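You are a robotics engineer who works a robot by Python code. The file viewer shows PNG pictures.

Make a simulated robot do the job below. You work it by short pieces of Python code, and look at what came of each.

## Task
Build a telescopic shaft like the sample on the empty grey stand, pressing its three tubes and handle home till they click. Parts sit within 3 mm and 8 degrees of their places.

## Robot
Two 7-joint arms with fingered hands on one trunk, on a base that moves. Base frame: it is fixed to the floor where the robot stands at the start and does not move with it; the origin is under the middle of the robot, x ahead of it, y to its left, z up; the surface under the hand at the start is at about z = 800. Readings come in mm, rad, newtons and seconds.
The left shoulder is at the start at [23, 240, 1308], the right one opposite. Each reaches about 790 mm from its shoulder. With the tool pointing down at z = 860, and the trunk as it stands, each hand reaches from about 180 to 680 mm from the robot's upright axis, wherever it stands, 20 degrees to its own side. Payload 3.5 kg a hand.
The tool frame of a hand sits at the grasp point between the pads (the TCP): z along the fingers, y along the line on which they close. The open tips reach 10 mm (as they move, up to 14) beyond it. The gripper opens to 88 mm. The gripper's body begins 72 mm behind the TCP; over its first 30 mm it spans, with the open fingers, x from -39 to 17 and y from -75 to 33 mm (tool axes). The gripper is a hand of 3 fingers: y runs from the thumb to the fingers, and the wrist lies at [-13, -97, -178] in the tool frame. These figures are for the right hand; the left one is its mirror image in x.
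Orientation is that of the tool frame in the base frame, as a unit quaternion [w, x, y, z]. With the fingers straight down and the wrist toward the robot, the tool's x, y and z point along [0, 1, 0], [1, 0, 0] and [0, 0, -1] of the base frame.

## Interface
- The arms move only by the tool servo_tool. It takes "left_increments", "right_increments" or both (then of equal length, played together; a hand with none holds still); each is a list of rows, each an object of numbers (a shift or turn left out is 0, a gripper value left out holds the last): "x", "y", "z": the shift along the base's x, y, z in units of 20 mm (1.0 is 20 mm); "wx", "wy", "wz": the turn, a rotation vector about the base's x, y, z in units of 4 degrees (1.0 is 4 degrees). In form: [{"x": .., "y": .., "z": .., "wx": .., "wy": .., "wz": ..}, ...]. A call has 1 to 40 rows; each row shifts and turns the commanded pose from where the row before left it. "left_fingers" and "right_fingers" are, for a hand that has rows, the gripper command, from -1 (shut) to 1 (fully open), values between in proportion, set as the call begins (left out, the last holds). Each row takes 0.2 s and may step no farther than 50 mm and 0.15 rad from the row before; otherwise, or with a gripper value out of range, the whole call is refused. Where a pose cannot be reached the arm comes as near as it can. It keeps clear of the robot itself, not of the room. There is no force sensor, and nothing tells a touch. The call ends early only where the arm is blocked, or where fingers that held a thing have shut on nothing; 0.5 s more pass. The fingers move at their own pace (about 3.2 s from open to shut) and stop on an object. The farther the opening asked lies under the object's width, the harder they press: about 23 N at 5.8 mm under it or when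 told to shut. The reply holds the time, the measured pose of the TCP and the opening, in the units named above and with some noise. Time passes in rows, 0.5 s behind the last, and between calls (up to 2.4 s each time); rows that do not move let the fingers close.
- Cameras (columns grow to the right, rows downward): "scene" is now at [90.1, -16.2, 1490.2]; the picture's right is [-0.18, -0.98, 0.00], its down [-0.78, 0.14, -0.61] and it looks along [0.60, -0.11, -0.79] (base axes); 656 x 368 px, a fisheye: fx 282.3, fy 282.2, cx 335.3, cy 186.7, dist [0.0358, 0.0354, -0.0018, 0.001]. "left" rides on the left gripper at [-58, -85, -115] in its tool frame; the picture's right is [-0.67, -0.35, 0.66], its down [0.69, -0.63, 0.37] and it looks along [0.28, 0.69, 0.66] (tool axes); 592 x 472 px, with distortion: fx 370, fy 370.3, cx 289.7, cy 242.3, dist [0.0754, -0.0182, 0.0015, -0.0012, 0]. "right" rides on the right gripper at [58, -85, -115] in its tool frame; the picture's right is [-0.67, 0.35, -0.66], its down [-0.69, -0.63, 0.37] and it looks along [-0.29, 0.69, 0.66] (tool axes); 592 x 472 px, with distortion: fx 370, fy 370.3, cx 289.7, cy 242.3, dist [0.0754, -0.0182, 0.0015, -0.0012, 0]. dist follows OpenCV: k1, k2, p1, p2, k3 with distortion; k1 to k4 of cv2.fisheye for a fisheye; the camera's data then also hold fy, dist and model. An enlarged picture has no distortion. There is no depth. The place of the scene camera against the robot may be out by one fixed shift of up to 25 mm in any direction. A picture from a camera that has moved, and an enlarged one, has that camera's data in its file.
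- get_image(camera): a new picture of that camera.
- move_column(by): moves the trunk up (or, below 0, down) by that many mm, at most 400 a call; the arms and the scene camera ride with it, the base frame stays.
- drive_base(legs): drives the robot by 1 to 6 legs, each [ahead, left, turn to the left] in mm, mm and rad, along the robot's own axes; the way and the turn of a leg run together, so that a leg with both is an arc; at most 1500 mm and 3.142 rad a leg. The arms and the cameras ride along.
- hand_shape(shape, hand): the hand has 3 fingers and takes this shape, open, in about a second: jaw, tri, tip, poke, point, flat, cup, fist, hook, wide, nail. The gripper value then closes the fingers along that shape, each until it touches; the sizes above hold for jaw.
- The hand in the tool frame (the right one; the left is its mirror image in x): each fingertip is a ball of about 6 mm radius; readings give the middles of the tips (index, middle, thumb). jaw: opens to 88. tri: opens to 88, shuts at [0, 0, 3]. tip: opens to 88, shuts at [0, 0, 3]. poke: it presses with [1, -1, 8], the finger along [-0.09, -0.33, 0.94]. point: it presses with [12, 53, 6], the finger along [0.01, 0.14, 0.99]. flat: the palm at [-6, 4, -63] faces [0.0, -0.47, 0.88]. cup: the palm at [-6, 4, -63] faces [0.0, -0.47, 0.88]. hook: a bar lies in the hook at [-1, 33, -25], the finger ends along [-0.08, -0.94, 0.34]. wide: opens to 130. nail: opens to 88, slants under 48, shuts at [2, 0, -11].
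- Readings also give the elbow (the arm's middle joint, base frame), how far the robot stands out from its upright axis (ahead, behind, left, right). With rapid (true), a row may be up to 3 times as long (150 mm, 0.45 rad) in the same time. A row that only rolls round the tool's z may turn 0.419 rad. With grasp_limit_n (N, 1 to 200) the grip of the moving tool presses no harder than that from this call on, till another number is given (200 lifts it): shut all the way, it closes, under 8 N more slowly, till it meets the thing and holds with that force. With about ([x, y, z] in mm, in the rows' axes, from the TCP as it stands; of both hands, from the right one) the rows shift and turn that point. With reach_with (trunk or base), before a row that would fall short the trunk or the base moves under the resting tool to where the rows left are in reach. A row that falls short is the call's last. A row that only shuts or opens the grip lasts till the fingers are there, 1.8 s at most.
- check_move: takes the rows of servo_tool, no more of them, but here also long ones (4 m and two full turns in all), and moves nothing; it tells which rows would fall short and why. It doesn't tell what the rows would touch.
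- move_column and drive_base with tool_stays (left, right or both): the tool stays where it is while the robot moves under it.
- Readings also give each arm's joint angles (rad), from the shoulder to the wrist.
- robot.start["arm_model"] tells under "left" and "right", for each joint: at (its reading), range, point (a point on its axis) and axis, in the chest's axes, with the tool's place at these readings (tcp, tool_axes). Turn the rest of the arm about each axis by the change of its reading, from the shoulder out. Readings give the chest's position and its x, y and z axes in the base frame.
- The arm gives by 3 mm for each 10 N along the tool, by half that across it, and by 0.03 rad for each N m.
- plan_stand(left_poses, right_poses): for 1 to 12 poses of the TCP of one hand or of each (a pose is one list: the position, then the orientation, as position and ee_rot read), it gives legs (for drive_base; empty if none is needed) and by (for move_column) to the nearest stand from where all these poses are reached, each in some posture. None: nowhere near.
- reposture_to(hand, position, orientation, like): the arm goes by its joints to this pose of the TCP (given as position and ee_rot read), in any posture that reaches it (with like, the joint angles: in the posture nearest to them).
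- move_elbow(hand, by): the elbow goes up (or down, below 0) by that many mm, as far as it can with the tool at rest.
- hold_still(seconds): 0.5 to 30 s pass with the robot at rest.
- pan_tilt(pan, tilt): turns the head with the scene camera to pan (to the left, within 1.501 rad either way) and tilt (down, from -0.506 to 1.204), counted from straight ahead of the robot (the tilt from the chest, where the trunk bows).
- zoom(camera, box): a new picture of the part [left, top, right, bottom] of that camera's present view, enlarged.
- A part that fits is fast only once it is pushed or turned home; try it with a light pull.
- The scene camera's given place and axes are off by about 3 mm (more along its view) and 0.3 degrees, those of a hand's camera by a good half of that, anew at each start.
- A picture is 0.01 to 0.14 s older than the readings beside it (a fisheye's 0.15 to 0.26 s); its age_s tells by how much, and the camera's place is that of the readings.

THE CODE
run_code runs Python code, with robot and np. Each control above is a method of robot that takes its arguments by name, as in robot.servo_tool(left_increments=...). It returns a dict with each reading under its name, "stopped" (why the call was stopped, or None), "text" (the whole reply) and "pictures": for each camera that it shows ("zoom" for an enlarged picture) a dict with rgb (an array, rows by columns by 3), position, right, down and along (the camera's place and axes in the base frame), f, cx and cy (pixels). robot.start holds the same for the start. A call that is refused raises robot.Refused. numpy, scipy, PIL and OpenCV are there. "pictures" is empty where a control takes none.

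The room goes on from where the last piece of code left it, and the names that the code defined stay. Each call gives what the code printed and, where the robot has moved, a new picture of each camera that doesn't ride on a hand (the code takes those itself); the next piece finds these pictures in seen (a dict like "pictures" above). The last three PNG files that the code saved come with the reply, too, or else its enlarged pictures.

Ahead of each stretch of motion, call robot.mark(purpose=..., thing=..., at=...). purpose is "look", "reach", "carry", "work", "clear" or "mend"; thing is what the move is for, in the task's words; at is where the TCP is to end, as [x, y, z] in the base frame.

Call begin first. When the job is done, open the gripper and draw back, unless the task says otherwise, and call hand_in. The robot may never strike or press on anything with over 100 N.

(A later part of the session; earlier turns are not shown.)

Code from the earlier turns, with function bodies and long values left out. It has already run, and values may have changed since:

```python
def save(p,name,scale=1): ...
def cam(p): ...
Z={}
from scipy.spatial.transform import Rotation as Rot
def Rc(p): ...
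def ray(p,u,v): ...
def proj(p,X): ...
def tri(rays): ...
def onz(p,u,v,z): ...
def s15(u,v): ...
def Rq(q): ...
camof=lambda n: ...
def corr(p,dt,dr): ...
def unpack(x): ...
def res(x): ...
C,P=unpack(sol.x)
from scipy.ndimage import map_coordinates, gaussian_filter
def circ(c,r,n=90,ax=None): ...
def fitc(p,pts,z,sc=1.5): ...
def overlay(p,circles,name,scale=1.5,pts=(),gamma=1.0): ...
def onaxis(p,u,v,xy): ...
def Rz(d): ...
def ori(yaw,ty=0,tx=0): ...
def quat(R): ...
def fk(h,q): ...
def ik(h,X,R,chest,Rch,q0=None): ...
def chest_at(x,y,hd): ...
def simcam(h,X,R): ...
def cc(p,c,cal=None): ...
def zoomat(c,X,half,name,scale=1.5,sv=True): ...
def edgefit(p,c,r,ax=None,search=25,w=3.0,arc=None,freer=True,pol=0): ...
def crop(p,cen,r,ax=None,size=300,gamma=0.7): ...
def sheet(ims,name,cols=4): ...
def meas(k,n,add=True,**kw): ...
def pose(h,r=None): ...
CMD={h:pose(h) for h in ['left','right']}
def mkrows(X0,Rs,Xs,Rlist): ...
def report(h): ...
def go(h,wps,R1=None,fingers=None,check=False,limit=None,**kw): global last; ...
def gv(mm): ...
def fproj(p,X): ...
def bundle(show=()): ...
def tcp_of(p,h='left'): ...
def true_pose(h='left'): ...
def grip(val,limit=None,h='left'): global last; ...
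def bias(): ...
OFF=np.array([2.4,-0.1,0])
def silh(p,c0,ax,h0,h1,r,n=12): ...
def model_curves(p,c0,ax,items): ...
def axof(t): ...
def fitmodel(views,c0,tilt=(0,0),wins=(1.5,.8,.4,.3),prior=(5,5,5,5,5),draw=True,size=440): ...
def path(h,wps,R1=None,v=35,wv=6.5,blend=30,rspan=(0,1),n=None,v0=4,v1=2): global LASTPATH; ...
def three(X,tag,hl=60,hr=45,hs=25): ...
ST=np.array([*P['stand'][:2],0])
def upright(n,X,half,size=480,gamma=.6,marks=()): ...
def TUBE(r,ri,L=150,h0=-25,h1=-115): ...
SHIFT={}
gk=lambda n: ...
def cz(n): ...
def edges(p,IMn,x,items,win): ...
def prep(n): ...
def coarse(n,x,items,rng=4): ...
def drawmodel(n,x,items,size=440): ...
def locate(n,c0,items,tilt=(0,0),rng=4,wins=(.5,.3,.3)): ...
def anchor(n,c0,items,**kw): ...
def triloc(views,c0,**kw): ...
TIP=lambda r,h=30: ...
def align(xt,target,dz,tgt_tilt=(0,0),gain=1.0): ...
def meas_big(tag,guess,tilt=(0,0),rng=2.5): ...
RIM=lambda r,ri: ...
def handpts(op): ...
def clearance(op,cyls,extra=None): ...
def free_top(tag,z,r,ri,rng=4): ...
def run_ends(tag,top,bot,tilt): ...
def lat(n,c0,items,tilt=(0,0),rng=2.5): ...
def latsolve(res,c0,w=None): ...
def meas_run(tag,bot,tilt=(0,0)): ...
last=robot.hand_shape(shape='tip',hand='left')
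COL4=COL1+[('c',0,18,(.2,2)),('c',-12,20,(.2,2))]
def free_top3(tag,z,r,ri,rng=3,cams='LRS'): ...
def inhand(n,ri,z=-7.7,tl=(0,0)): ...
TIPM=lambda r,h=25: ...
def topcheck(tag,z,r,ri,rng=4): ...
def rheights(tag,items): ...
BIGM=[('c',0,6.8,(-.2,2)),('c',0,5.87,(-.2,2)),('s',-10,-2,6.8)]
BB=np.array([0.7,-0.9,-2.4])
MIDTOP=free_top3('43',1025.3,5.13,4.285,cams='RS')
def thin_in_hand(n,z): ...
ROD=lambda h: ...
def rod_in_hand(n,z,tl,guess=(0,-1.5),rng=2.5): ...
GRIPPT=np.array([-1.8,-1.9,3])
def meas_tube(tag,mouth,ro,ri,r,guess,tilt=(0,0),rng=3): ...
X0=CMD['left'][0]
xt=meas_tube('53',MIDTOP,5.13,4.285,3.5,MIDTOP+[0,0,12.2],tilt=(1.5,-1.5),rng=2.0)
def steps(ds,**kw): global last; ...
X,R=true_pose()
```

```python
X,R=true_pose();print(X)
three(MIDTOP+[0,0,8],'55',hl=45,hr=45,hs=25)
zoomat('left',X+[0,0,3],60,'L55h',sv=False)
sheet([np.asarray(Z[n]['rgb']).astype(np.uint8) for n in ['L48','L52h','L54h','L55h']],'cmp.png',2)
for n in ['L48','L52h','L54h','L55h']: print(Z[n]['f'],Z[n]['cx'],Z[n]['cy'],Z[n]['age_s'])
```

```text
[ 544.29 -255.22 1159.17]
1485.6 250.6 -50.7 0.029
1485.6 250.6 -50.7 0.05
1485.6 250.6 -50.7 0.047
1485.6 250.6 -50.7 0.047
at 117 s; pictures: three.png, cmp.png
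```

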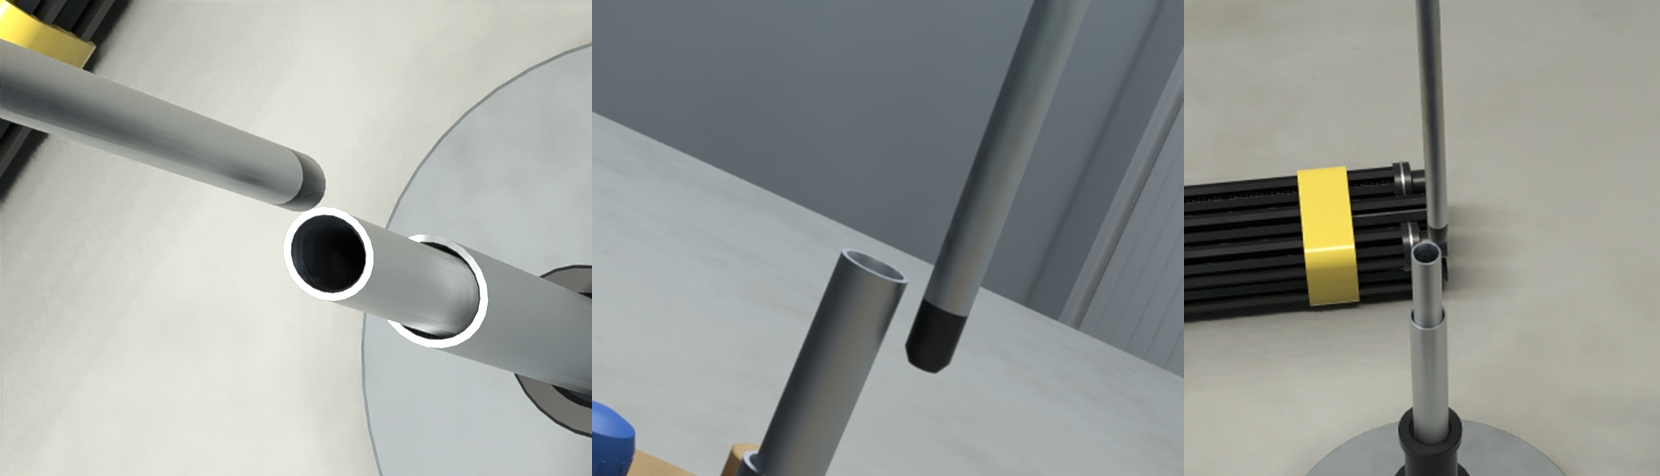

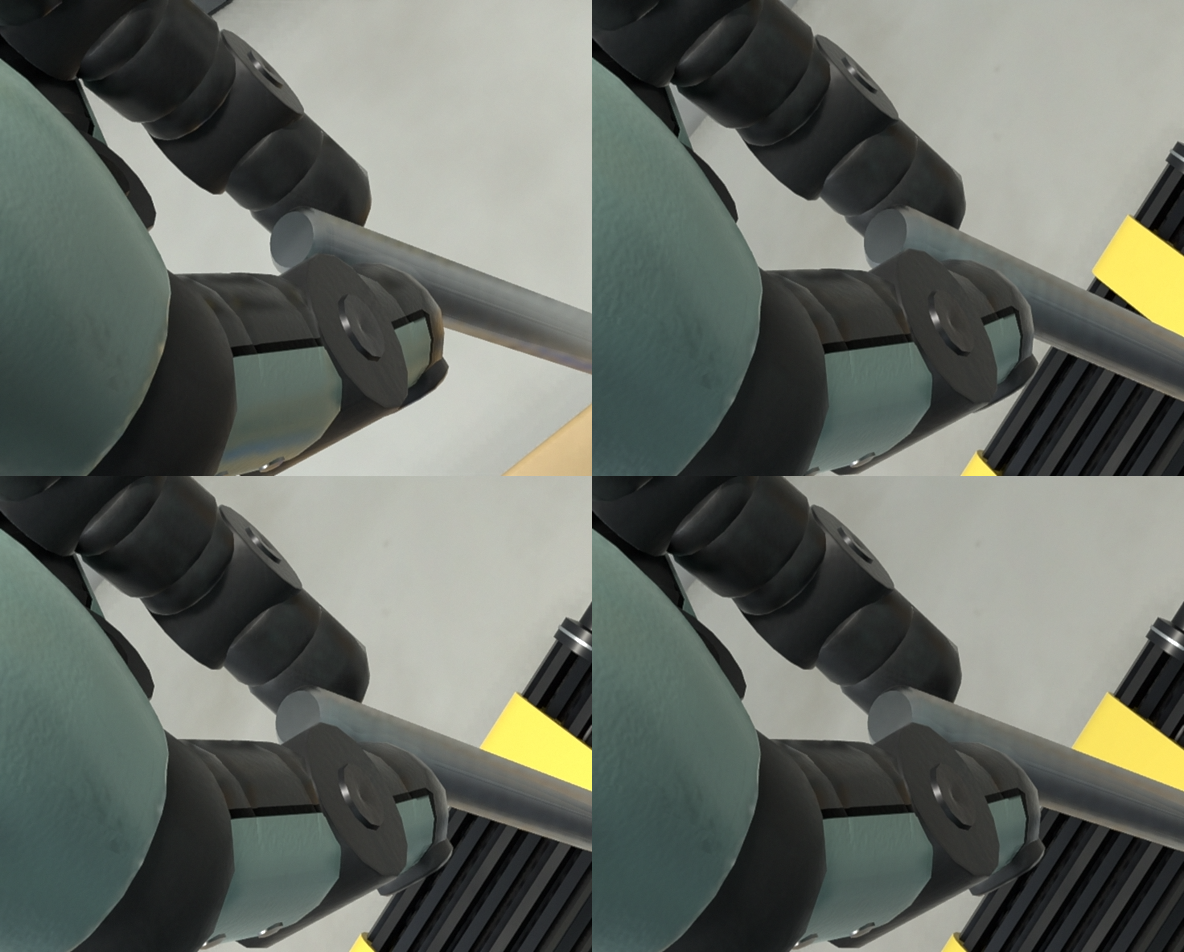

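```python
for c in 'LRS': anchor(c+'55',MIDTOP,[('c',0,5.13),('c',0,4.285),('s',-25,-2,5.13)],rng=5)
g,e=tri([ray(cz('L55'),274,177),ray(cz('R55'),356,309)]);print(g-MIDTOP,e)
res=[lat(c+'55',g,TIPM(3.5,14) if c=='L' else [('c',0,3.5,(.15,2)),('s',0,14,3.5)],(-3.5,1.5),1.6) for c in 'LRS']
rays=[(cz(c+'55')['position'],(q[2]-cz(c+'55')['position'])/np.linalg.norm(q[2]-cz(c+'55')['position'])) for c,q in zip('LRS',res)]
tp,e=tri(rays[:2]);t3,e3=tri(rays);print('LR',tp-MIDTOP,np.array(e),'LRS',t3-MIDTOP,np.array(e3))
X,R=tcp_of(Z['L55']);a=X+SHIFT[gk('L55')]+R@GRIPPT-tp;t0=np.degrees(np.arctan(a[:2]/a[2]));print(t0,np.linalg.norm(a))
sheet([q[3] for q in res],'fit0.png',3);print([Z[c+'55']['age_s'] for c in 'LRS'])
```

```text
locate L55 [-0.33  0.48] 0.038 186
  locate R55 [-0.14 -2.89] 0.082 158
  locate S55 [-0.04 -0.49] 0.101 156
[10.59 -4.   -1.3 ] [0.5430231751894755, 0.5430231751894508]
  locate L55 [0.15 0.28] 0.062 106
  locate R55 [ 0.18 -0.51] 0.046 77
  locate S55 [1.75 1.02] 0.071 51
LR [10.4 -4.3 -0.8] [0.27 0.27] LRS [ 9.89 -4.95 -0.92] [0.75 0.64 1.08]
[-2.98  0.57] 132.09126425675376
[0.047, 0.025, 0.191]
at 117 s; pictures: fit0.png
```

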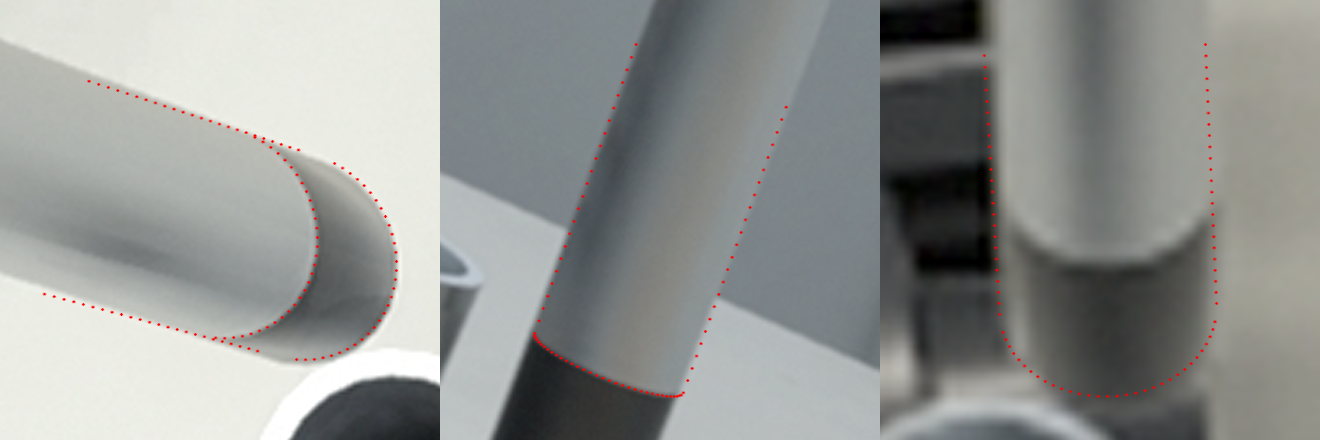

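```python
robot.mark(purpose='mend',thing='thin tube',at=[541,-252,1173])
steps([(0,0,4.5),(0,0,6.5),(-3,3,3)])
X,R=true_pose();print(X)
three(MIDTOP+[0,0,8],'56',hl=45,hr=45,hs=25)
zoomat('left',X+[0,0,3],60,'L56h')
```

```text
t=117.8 stop=None pos=[ 541.9 -252.4 1174.8] err=[0.54 1.23 3.35] rot_err=[0.2  0.08 0.08] grip=3.3
[[-1.4, 8.2, 2.6], [7.4, -2.6, -39.4], [0.2, -9.2, 4.0]]
[ 541.71 -251.87 1174.94]
at 118 s; pictures: scene, three.png, L56h.png
```

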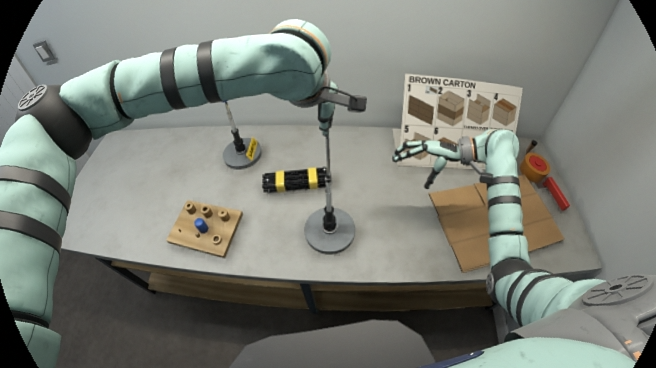

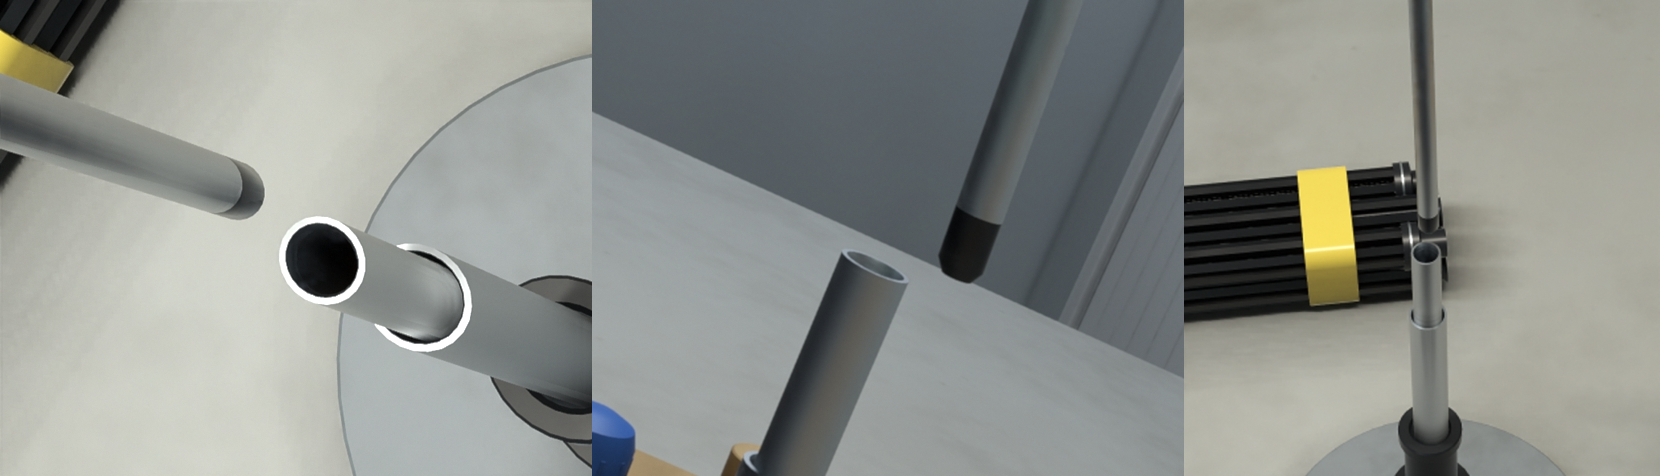

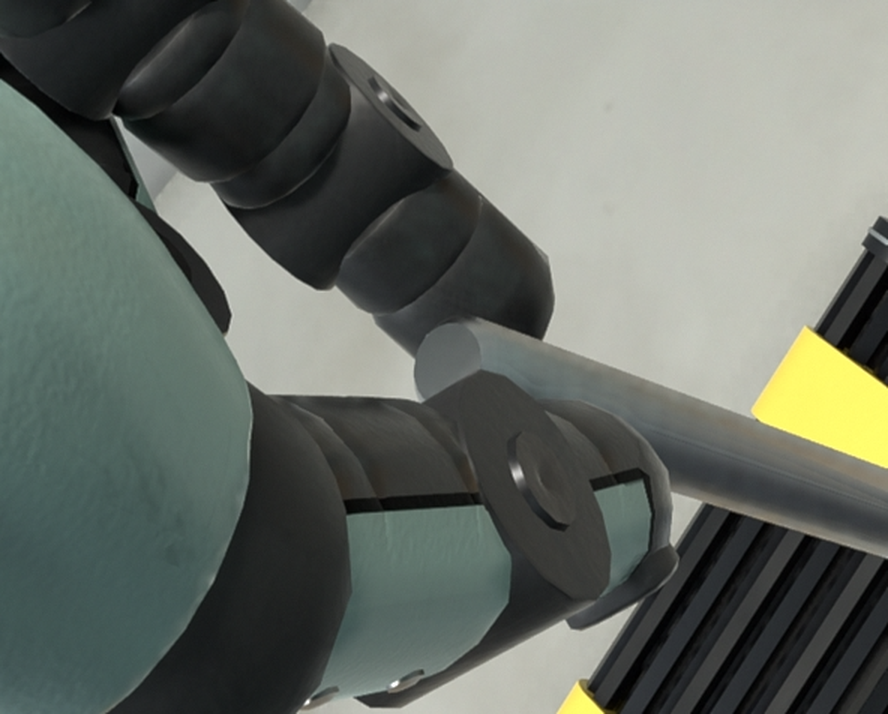

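```python
def meas_rod(tag,g,tilt,rng=1.6):
    for c in 'LRS': anchor(c+tag,MIDTOP,[('c',0,5.13,(-.3,2)),('c',0,4.285,(-.3,2)),('s',-25,-2,5.13)],rng=4)
    if len(g)==2: g,e=tri([ray(cz('L'+tag),*g[0]),ray(cz('R'+tag),*g[1])]);print(g-MIDTOP,e)
    res=[lat(c+tag,g,TIPM(3.5,14) if c!='R' else [('c',0,3.5,(.15,2)),('s',-6,14,3.5)],tilt,rng) for c in 'LRS']
    rays=[(cz(c+tag)['position'],(q[2]-cz(c+tag)['position'])/np.linalg.norm(q[2]-cz(c+tag)['position'])) for c,q in zip('LRS',res)]
    tp,e=tri(rays[:2]);print('LR',tp-MIDTOP,np.array(e))
    for c,(o,d) in zip('LRS',rays):
        if c!='R': print(c,Z[c+tag]['age_s'],o+d*(tp[2]-o[2])/d[2]-MIDTOP)
    X,R=tcp_of(Z['L'+tag]);a=X+SHIFT[gk('L'+tag)]+R@GRIPPT-tp;t0=np.degrees(np.arctan(a[:2]/a[2]));print('tilt',t0,np.linalg.norm(a),'tip in hand',R.T@(tp-X-SHIFT[gk('L'+tag)]))
    sheet([q[3] for q in res],'fit0.png',3);return np.r_[tp,t0]
xt=meas_rod('56',[(214,182),(387,217)],(-4.5,1.5))
```

```text
locate L56 [-0.96  0.53] 0.029 130
  locate R56 [-0.06 -2.96] 0.093 112
  locate S56 [-0.06 -1.3 ] 0.098 82
[10.51 -1.8  12.89] [0.11108957174638452, 0.1110895717464019]
  locate L56 [-0.12  0.02] 0.061 106
  locate R56 [ 0.06 -0.44] 0.052 72
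  locate S56 [ 0.86 -1.75] 0.1 75
LR [10.45 -1.75 13.28] [0.14 0.14]
L 0.046 [10.3  -1.71 13.28]
S 0.189 [12.34 -2.93 13.28]
tilt [-3.99  0.64] 133.94574813941182 tip in hand [  1.6    7.31 136.59]
at 118 s; pictures: fit0.png
```

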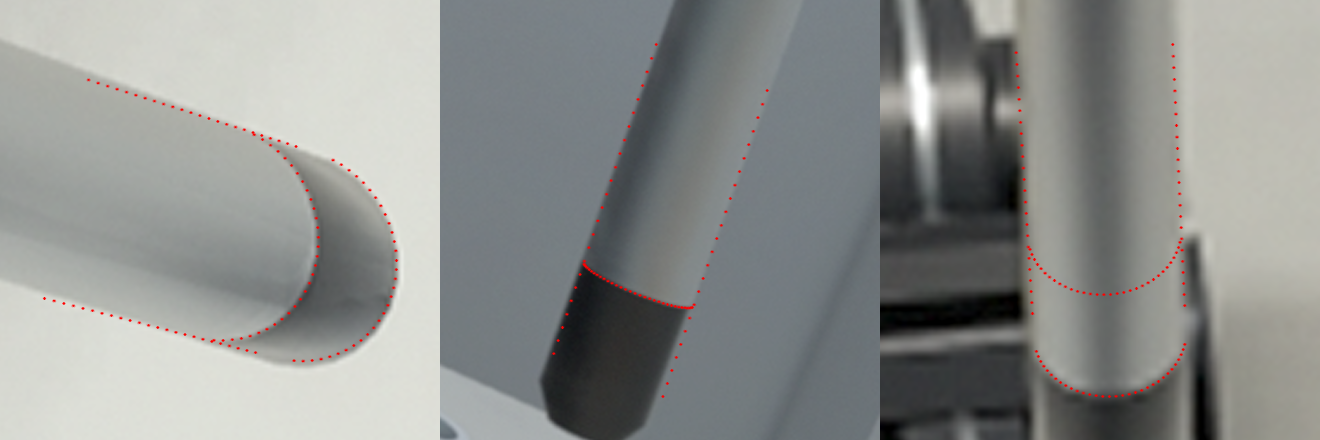

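```python
def scene_tip(tag,g,tilt,z):
    n='S'+tag;anchor(n,MIDTOP,[('c',0,4.285,(-.3,2)),('s',-25,-2,5.13)],rng=2.5)
    c,im=locate(n,g+[0,0,12],[('s',-4,12,3.5)],tilt=tilt,rng=3)
    p=cz(n);a=c-p['position'];e1=np.cross(a,[0,0,1.]);e1/=np.linalg.norm(e1);base=g+e1*(e1@(c-g-axof(tilt)*12))
    v=p['position']-base;v[2]=0;v/=np.linalg.norm(v);hs=np.arange(14,-14,-.1)
    u=proj(p,base+np.outer(hs,axof(tilt))+3.5*v);prof=map_coordinates(prep(n).mean(2),[u[:,1],u[:,0]],order=1)
    h=hs[np.argmin(np.gradient(gaussian_filter(prof,4)))];X=base+h*axof(tilt);o=p['position'];X=o+(X-o)*(z-o[2])/(X[2]-o[2])
    print('scene tip',p['age_s'],X-MIDTOP);return drawmodel(n,np.r_[X,tilt],TIPM(3.5,14))
sheet([scene_tip('55',MIDTOP+[12,-5,-0.8],(-3,.6),MIDTOP[2]-0.8),scene_tip('56',xt[:3],(-3,.6),xt[2])],'fit0.png',2)
```

```text
locate S55 [-0.05 -0.6 ] 0.047 87
  locate S55 [0.87 1.57] 0.049 44
scene tip 0.191 [13.79 -6.18 -0.8 ]
  locate S56 [-0.04 -0.59] 0.074 85
  locate S56 [0.8  3.68] 0.067 46
scene tip 0.189 [ 7.04 -2.11 13.28]
at 118 s; pictures: fit0.png
```

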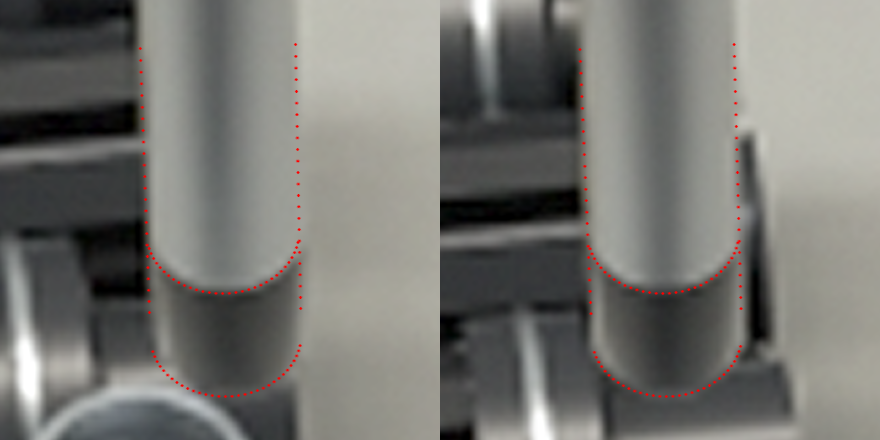

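```python
robot.mark(purpose='carry',thing='thin tube',at=[541,-252,1054])
w=np.array([1,2.5,3.2,2.5,1]);w=w/w.sum();d=np.array([-9.7,2.0,-0.8])
steps([d*k for k in w])
X,R=true_pose();print(X)
three(MIDTOP+[0,0,8],'57',hl=45,hr=45,hs=25)
xt=meas_rod('57',MIDTOP+[-.4,0,12.5],(-3.6,.8),rng=2.3)
im=scene_tip('57',xt[:3],tuple(xt[3:]),xt[2])
zoomat('left',X+[0,0,3],60,'L57h',scale=1)
```

```text
t=119.3 stop=None pos=[ 531.6 -250.3 1174.1] err=[-0.06  1.33  3.45] rot_err=[0.2  0.08 0.08] grip=3.3
[[-1.4, 8.2, 2.6], [7.4, -2.6, -39.4], [0.2, -9.2, 4.0]]
[ 531.39 -250.73 1174.03]
  locate L57 [0.13 0.4 ] 0.033 125
  locate R57 [-0.08 -3.  ] 0.081 115
  locate S57 [-0.01 -0.63] 0.072 101
  locate L57 [-0.92  1.39] 0.08 104
  locate R57 [-1.33 -0.41] 0.039 71
  locate S57 [-0.38  0.74] 0.077 89
LR [-1.88  0.56 12.8 ] [0.27 0.27]
L 0.027 [-2.17  0.61 12.8 ]
S 0.204 [-1.54  0.54 12.8 ]
tilt [-3.29  0.58] 133.37506624164305 tip in hand [  1.35   5.41 136.14]
  locate S57 [-0.   -0.63] 0.052 87
  locate S57 [-0.22  2.63] 0.09 42
scene tip 0.204 [-1.63  0.72 12.8 ]
at 119 s; pictures: scene, three.png, fit0.png, L57h.png
```

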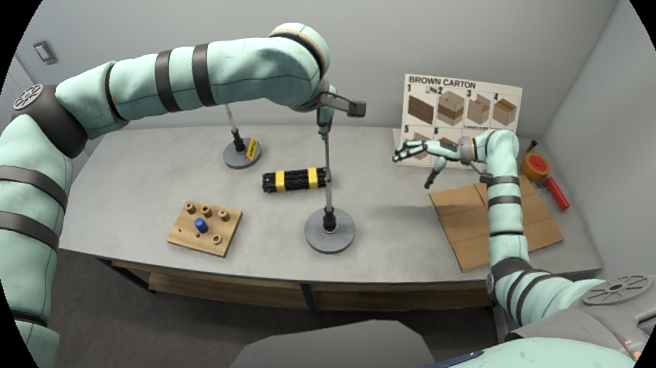

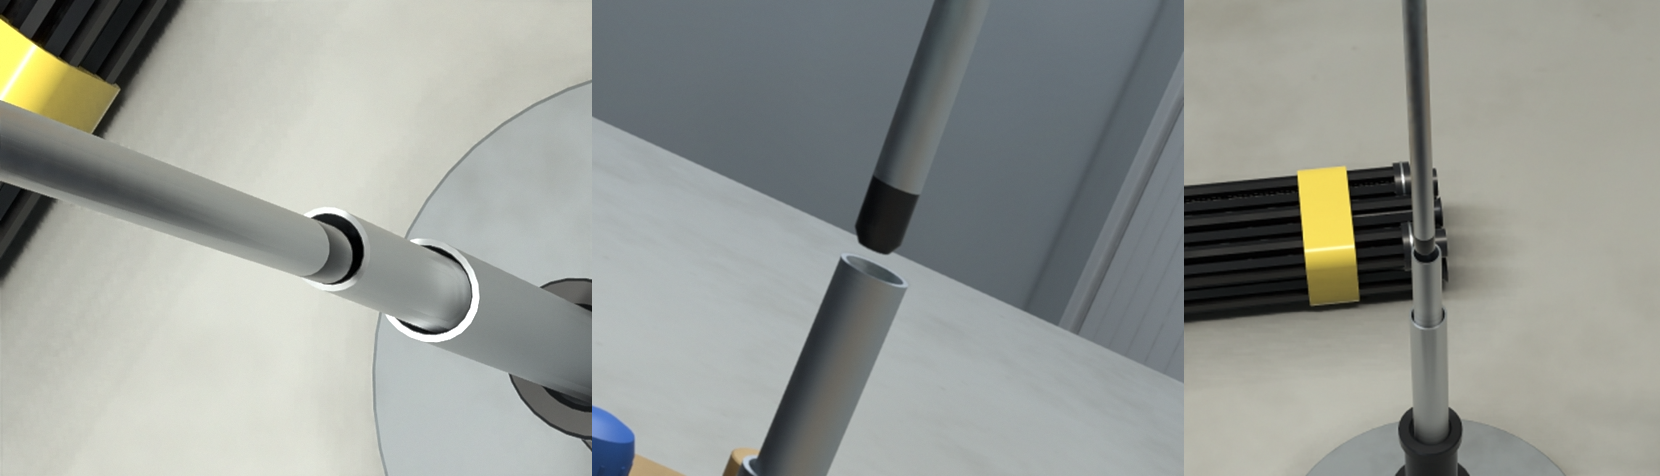

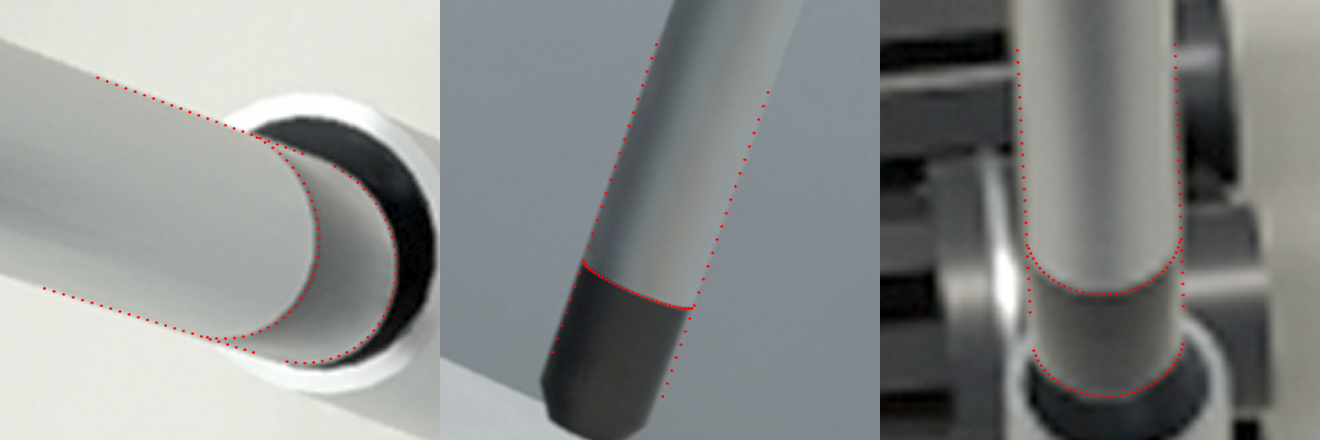

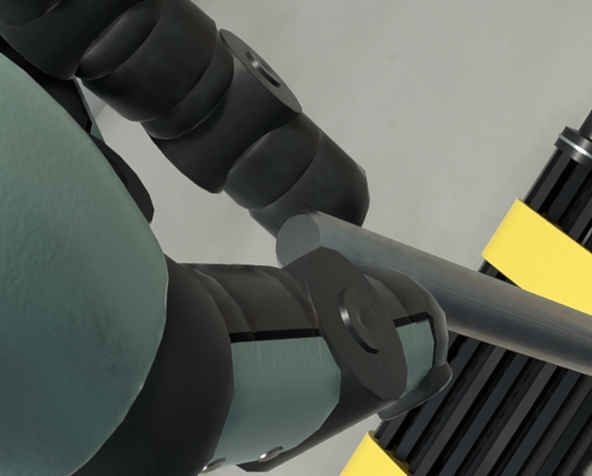

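```python
steps([(0.7,-0.4,-0.6),(0.3,-0.1,-2),(0.2,0,-4)])
X,R=true_pose();print(X)
three(MIDTOP+[0,0,8],'58',hl=45,hr=45,hs=25)
zoomat('left',X+[0,0,3],60,'L58h',scale=1)
```

```text
t=120.1 stop=None pos=[ 533.3 -251.6 1166.3] err=[0.44 0.53 2.25] rot_err=[0.2  0.08 0.08] grip=3.3
[[-1.4, 8.2, 2.6], [7.4, -2.6, -39.4], [0.2, -9.2, 4.0]]
[ 532.82 -250.61 1167.93]
at 120 s; pictures: scene, three.png, L58h.png
```

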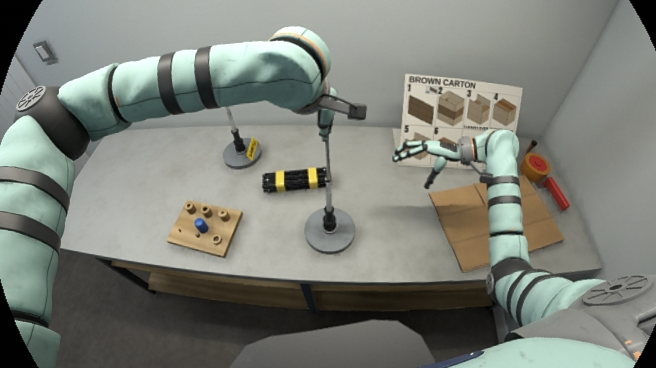

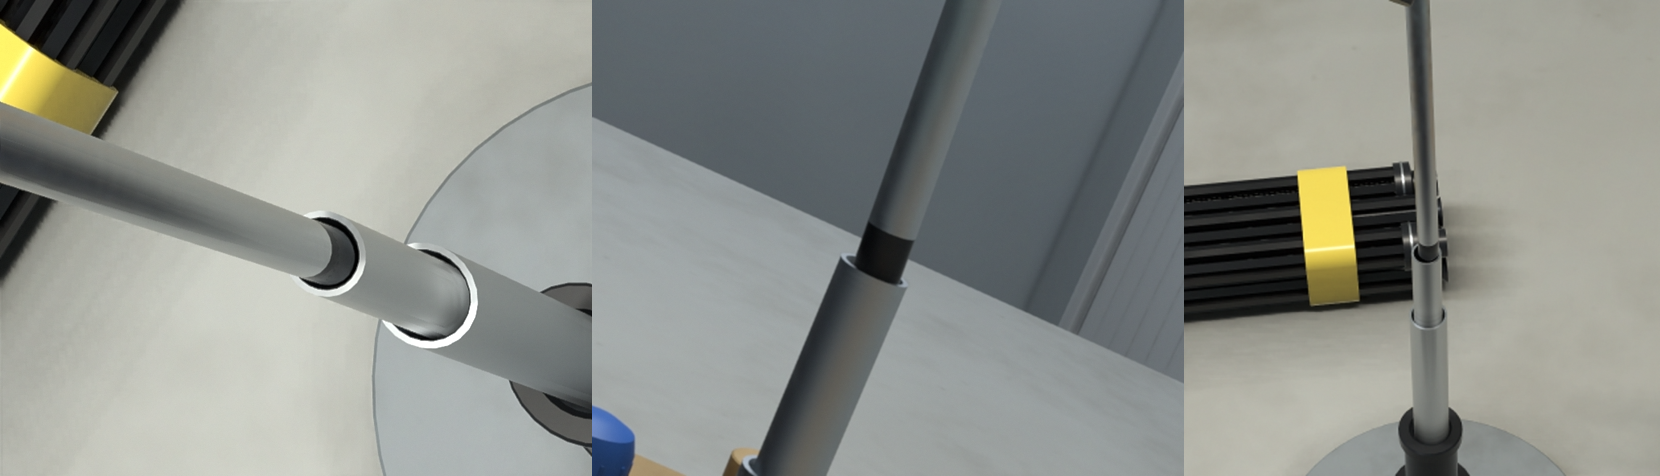

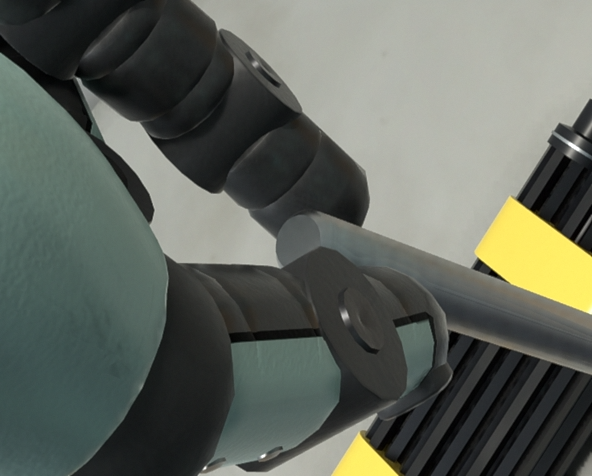

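```python
X0=CMD['left'][0];dR=Rot.from_rotvec(np.cross(axof((-3.4,0.65)),[0,0,1.])).as_matrix();Rn=dR@CMD['left'][1]
d=np.array([8.1,-1.5,0])
robot.mark(purpose='work',thing='thin tube',at=(pose('left')[0]+d+[0,0,-112]).round(1).tolist())
fr=[0.1,0.35,0.65,0.9,1,1,1,1,1,1,1,1,1,1,1,1];zz=-np.cumsum([4,4,5,6,8,11,13,13,13,12,9,6,3.5,2,1.5,1.5])
Xs=[X0+d*f+[0,0,z] for f,z in zip(fr,zz)];rv=Rot.from_matrix(dR).as_rotvec();Rl=[Rot.from_rotvec(rv*f).as_matrix()@CMD['left'][1] for f in fr]
last=robot.servo_tool(left_increments=mkrows(X0,CMD['left'][1],Xs,Rl));CMD['left']=(Xs[-1],Rl[-1]);report('left');print(zz[-1],last['left_fingertips'])
X,R=true_pose();print(X)
three(ST+[0,0,1048],'59',hl=70,hr=50,hs=25)
MIDM=[('c',0,5.13,(-.2,2)),('c',0,4.285,(-.2,2)),('s',-10,-2,5.13)]
HT=dict(big=(991.5,BIGM),mid=(1026.5,MIDM),thin=(1061.5,[('c',0,2.78),('s',-4,-2,3.5)]))
h1=rheights('59',HT)
```

```text
t=123.6 stop=None pos=[ 540.7 -252.4 1055. ] err=[-0.26  1.23  3.45] rot_err=[ 0.07 -0.21 -0.05] grip=3.6
-112.5 [[-1.4, 8.2, 2.6], [7.4, -2.6, -39.4], [0.2, -9.2, 4.0]]
[ 540.02 -251.6  1054.92]
  locate R59a [-0.63 -2.54] 0.045 101
  locate R59big [0.79 0.65] 0.038 112
  locate R59mid [0.83 0.61] 0.075 115
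  locate R59thin [ 1.49 -0.78] 0.035 74
big [  0.69  -0.44 158.84]
mid [  0.75  -0.38 193.87]
thin [  1.44  -0.38 230.24]
at 124 s; pictures: scene, three.png, fit.png
```

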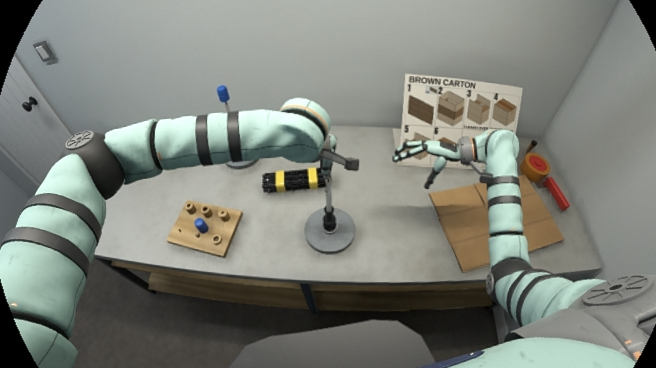

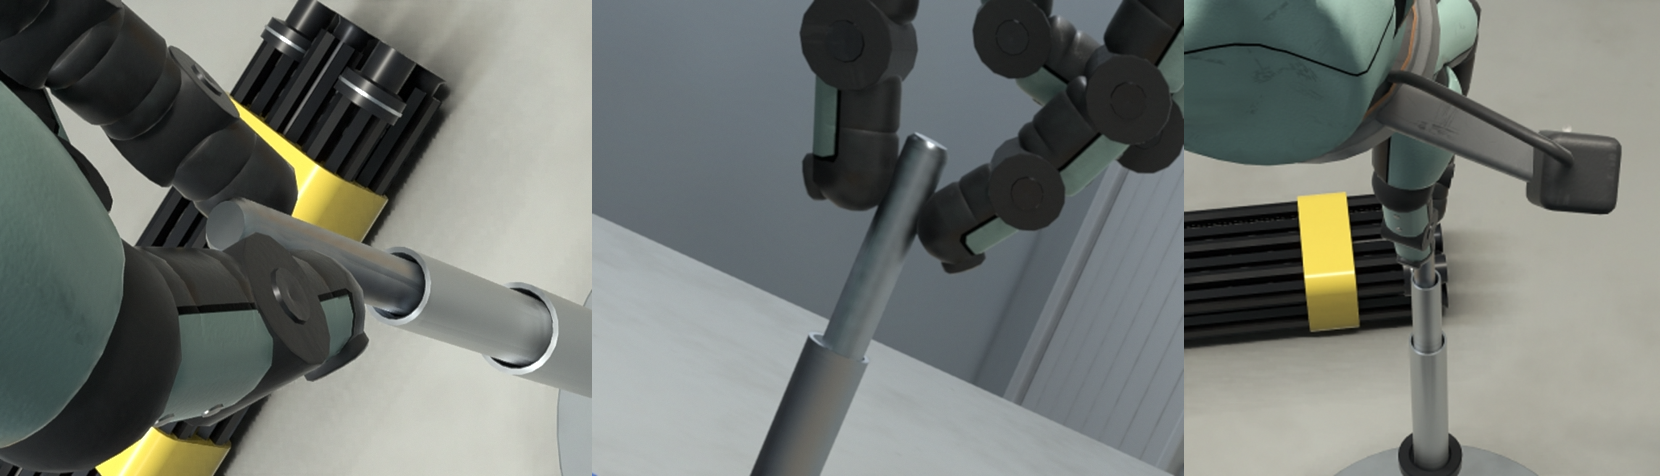

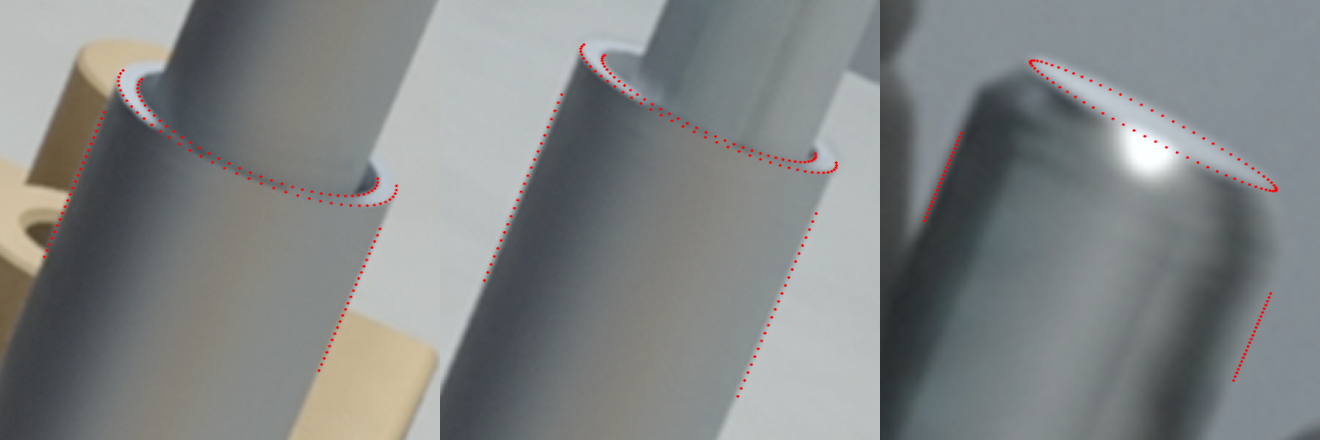

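```python
grip(-1,limit=6)
ft=np.array(last['left_fingertips']);print(np.linalg.norm(ft[0]-ft[2]))
if np.linalg.norm(ft[0]-ft[2])>12.5:
    steps([(-0.3,0,-2),(0,0,-1.5),(0,0,-1)])
X,R=true_pose();print(X)
three(ST+[0,0,1048],'60',hl=70,hr=50,hs=25)
h1=rheights('60',HT)
```

```text
t=124.3 stop=None pos=[ 540.7 -252.3 1055.1] err=[-0.26  1.33  3.55] rot_err=[ 0.14 -0.3  -0.05] grip=3.1
[[-1.4, 6.2, 3.3], [6.6, -3.3, -44.3], [-0.1, -7.3, 2.0]]
13.624610086163933
t=125.1 stop=None pos=[ 540.8 -252.2 1052.8] err=[0.14 1.43 5.75] rot_err=[ 0.14 -0.3  -0.05] grip=3.7
[[-1.4, 6.2, 3.3], [7.2, -3.2, -48.0], [-0.1, -7.3, 2.0]]
[ 541.46 -252.32 1052.29]
  locate R60a [-0.54 -2.62] 0.049 100
  locate R60big [1.14 0.83] 0.041 110
  locate R60mid [1.27 0.69] 0.075 106
  locate R60thin [1.39 0.57] 0.074 100
big [  1.01  -0.6  158.68]
mid [  1.17  -0.53 193.79]
thin [  1.31  -0.49 228.9 ]
at 125 s; pictures: scene, three.png, fit.png
```

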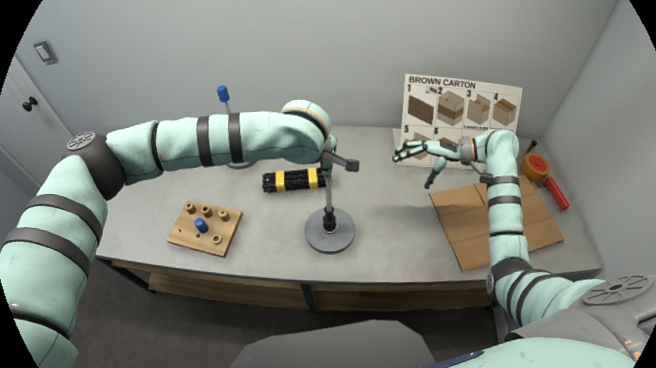

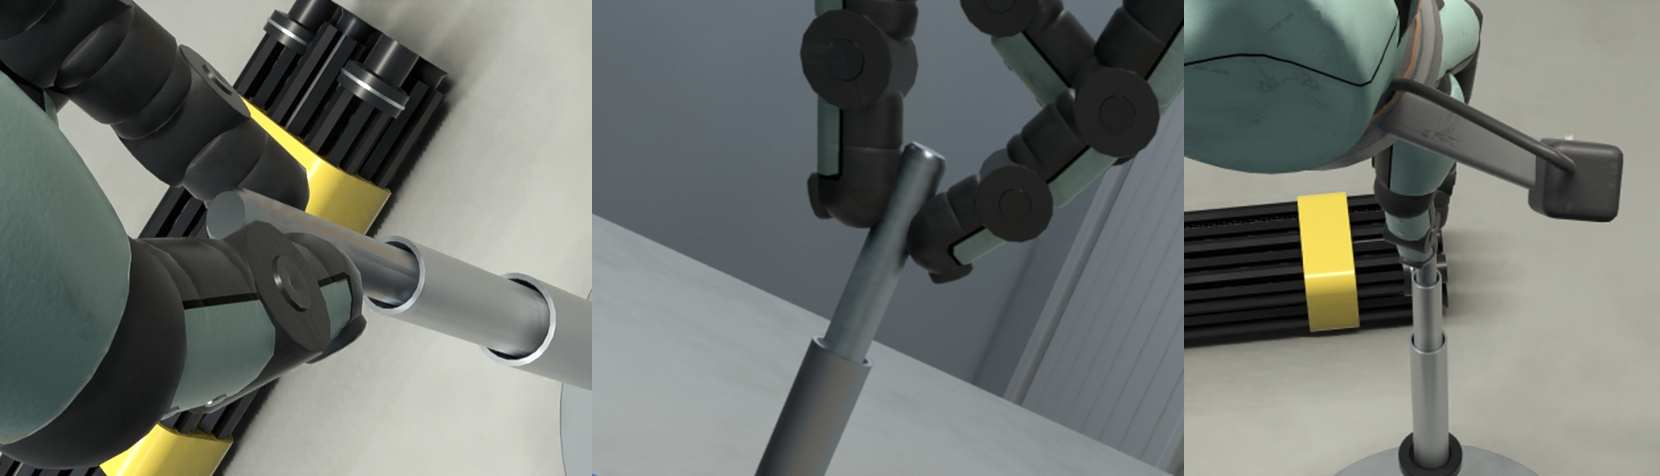

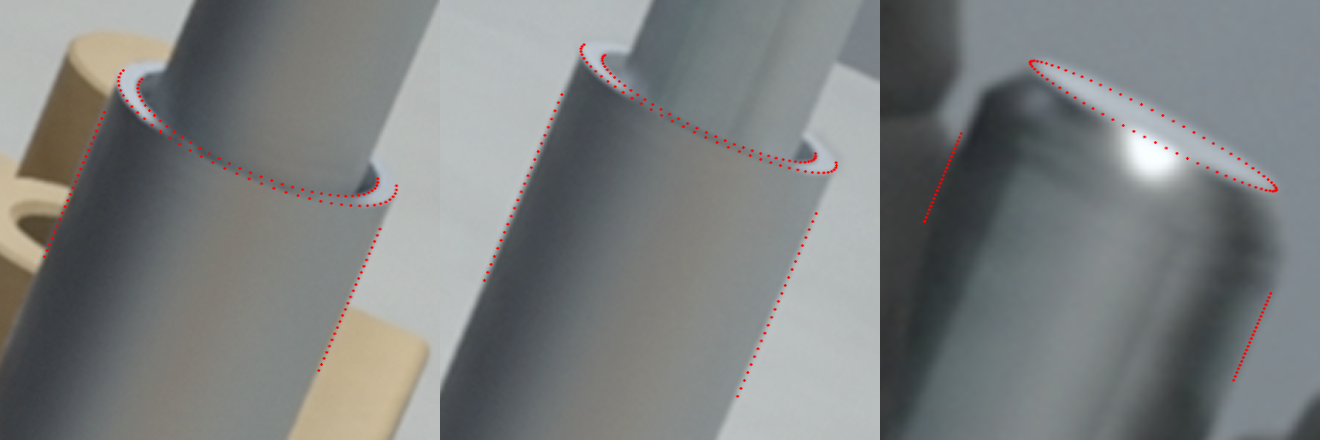

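```python
steps([(-0.3,0,3),(-0.3,0,3)])
h2=rheights('61',HT)
sheet([upright('R60a',ST+[0,0,848],28),upright('R61a',ST+[0,0,848],28),upright('R60thin',ST+[0,0,1052],22),upright('R61thin',ST+[0,0,1052],22)],'cmp.png',2)
```

```text
t=125.9 stop=None pos=[ 540.3 -252.9 1054.5] err=[0.24 0.73 1.45] rot_err=[ 0.07 -0.21 -0.05] grip=3.7
[[-1.4, 6.2, 3.3], [7.2, -3.2, -48.0], [-0.1, -7.3, 2.0]]
  locate R61a [-0.61 -2.6 ] 0.046 103
  locate R61big [ 0.64 -1.13] 0.043 111
  locate R61mid [ 0.89 -1.38] 0.055 118
  locate R61thin [ 1.18 -1.6 ] 0.073 95
big [  0.71   0.14 160.53]
mid [  0.93   0.   195.81]
thin [  1.17  -0.21 231.05]
at 126 s; pictures: scene, fit.png, cmp.png
```

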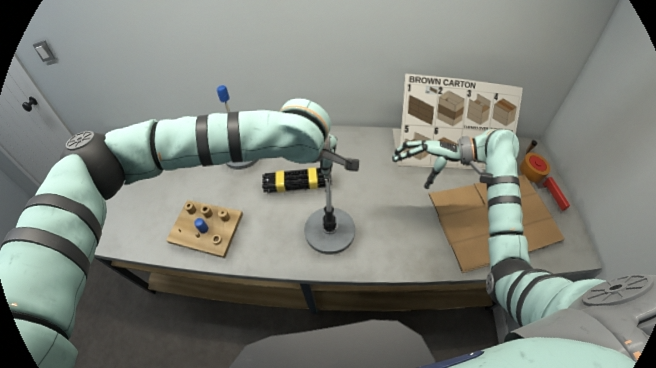

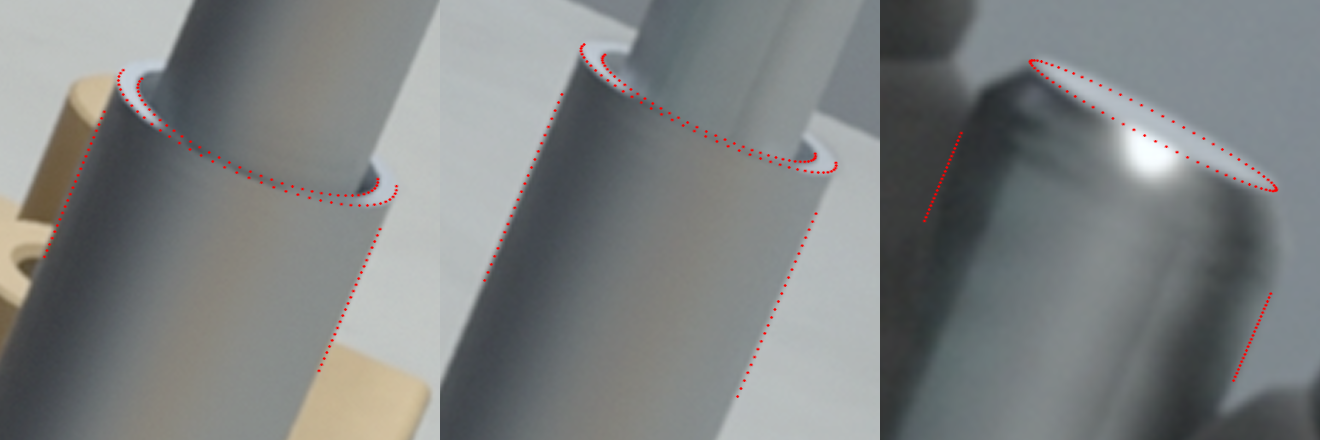

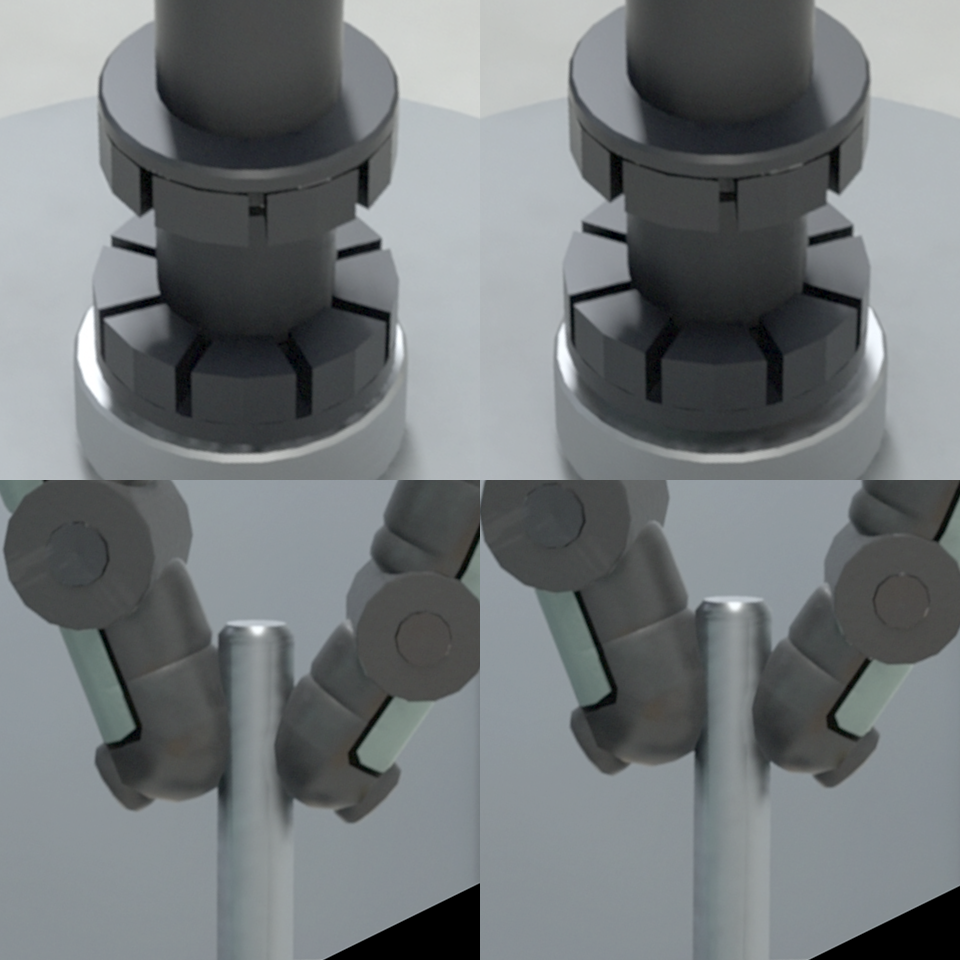

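```python
steps([(-0.4,0,-2.6)])
X0=CMD['left'][0]
robot.mark(purpose='clear',thing='thin tube',at=(pose('left')[0]+[8,45,26]).round(1).tolist())
grip(gv(24))
go('left',[X0+[0,0,28],X0+[8,45,26]],blend=[(12,20)],v=25,v0=8,v1=14)
RH=ori(-55)
Xg=np.array([*P['handle'][:2],849.])-RH@OFF
robot.mark(purpose='reach',thing='blue handle',at=Xg.round(1).tolist())
last=robot.hand_shape(shape='jaw',hand='left');report('left');print(last['left_fingertips'])
wps=[Xg+BB+[0,0,95],Xg+BB+[0,0,30]]
kw=dict(blend=[(120,60)],v0=12,v1=3,v=40,rspan=(0,.8))
rows=path('left',wps,RH,**kw)[0];t=robot.check_move(left_increments=rows+[{'z':-1.5}])['text'];print(t)
cl=clearance(88,dict(shaft=(ST+[0,0,1061],6.8)));print(cl)
assert t.startswith('every row') and min(cl.values())>10
go('left',wps,RH,fingers=gv(40),**kw);print(last['left_fingertips'],last['left_joint angles'])
```

```text
t=126.4 stop=None pos=[ 539.  -253.1 1052.1] err=[-0.66  0.53  1.65] rot_err=[-0.08 -0.18 -0.04] grip=3.7
[[-1.4, 6.2, 3.3], [7.2, -3.2, -48.0], [-0.1, -7.3, 2.0]]
t=128.1 stop=None pos=[ 539.  -253.2 1052.1] err=[-0.66  0.43  1.65] rot_err=[-0.02 -0.27 -0.04] grip=22.4
[[-0.3, 18.0, 3.0], [7.5, -4.2, -40.8], [0.1, -18.7, 3.1]]
t=129.7 stop=None pos=[ 548.1 -207.7 1078.9] err=[0.44 0.93 2.45] rot_err=[-0.02 -0.27  0.02] grip=22.6
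t=130.6 stop=None pos=[ 548.2 -207.7 1078.9] err=[0.54 0.93 2.45] rot_err=[-0.02 -0.27  0.02] grip=80.8
[[-5.5, 49.1, 3.5], [8.4, 43.5, 4.2], [0.0, -49.0, 2.3]]
every row is in reach
left fingertips at the last pose, as now bent (base frame): [[616.0, 64.0, 847.0], [625.0, 75.0, 845.0], [563.0, 147.0, 847.0]]
{'shaft': 43.4}
t=134.6 stop=None pos=[592.3 106.6 878.6] err=[0.22 0.86 2.  ] rot_err=[-0.14  0.07  0.28] grip=39.9
[[-4.9, 25.9, 4.5], [9.8, 26.3, 4.4], [0.8, -26.7, 2.5]] [0.777, 0.948, -1.133, 1.157, 2.128, -0.759, -0.805]
at 135 s; pictures: scene
```

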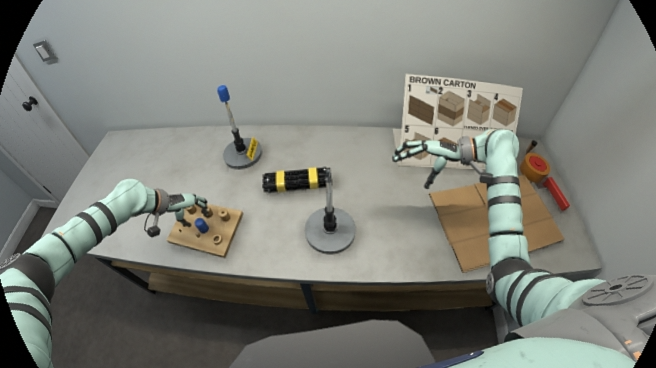

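```python
ims=[]
for c,nm in [('R','right'),('S','scene')]:
    zoomat(nm,ST+[0,0,835],25 if c=='S' else 50,c+'62a',sv=False);ims.append(anchor(c+'62a',P['stand'],COL4,rng=4))
    zoomat(nm,ST+[0,0,1048],25 if c=='S' else 45,c+'62t',sv=False)
THINTOP,i1=triloc({'R62t':ROD(25),'S62t':ROD(25)},ST+[0,0,1060.4],rng=3);sheet(ims+i1,'fit.png',4)
X,R=true_pose();print(X,Xg)
three(P['handle']+[0,0,0],'62',hl=85,hr=40);im=meas('handle','L62',add=False,search=50);sheet([im],'sheet.png',1)
```

```text
locate R62a [-0.31  0.62] 0.046 113
  locate S62a [-0.02  0.06] 0.031 70
  locate R62t [-0.68 -0.09] 0.024 106
  locate S62t [-0.02  0.38] 0.047 79
tri [ 538.16 -253.01 1060.52] [0.03 0.03]
[592.15 106.15 879.88] [591.38 106.64 849.  ]
handle L62 [592.97 108.89 861.87] 13.03 0.051
at 135 s; pictures: fit.png, three.png, sheet.png
```

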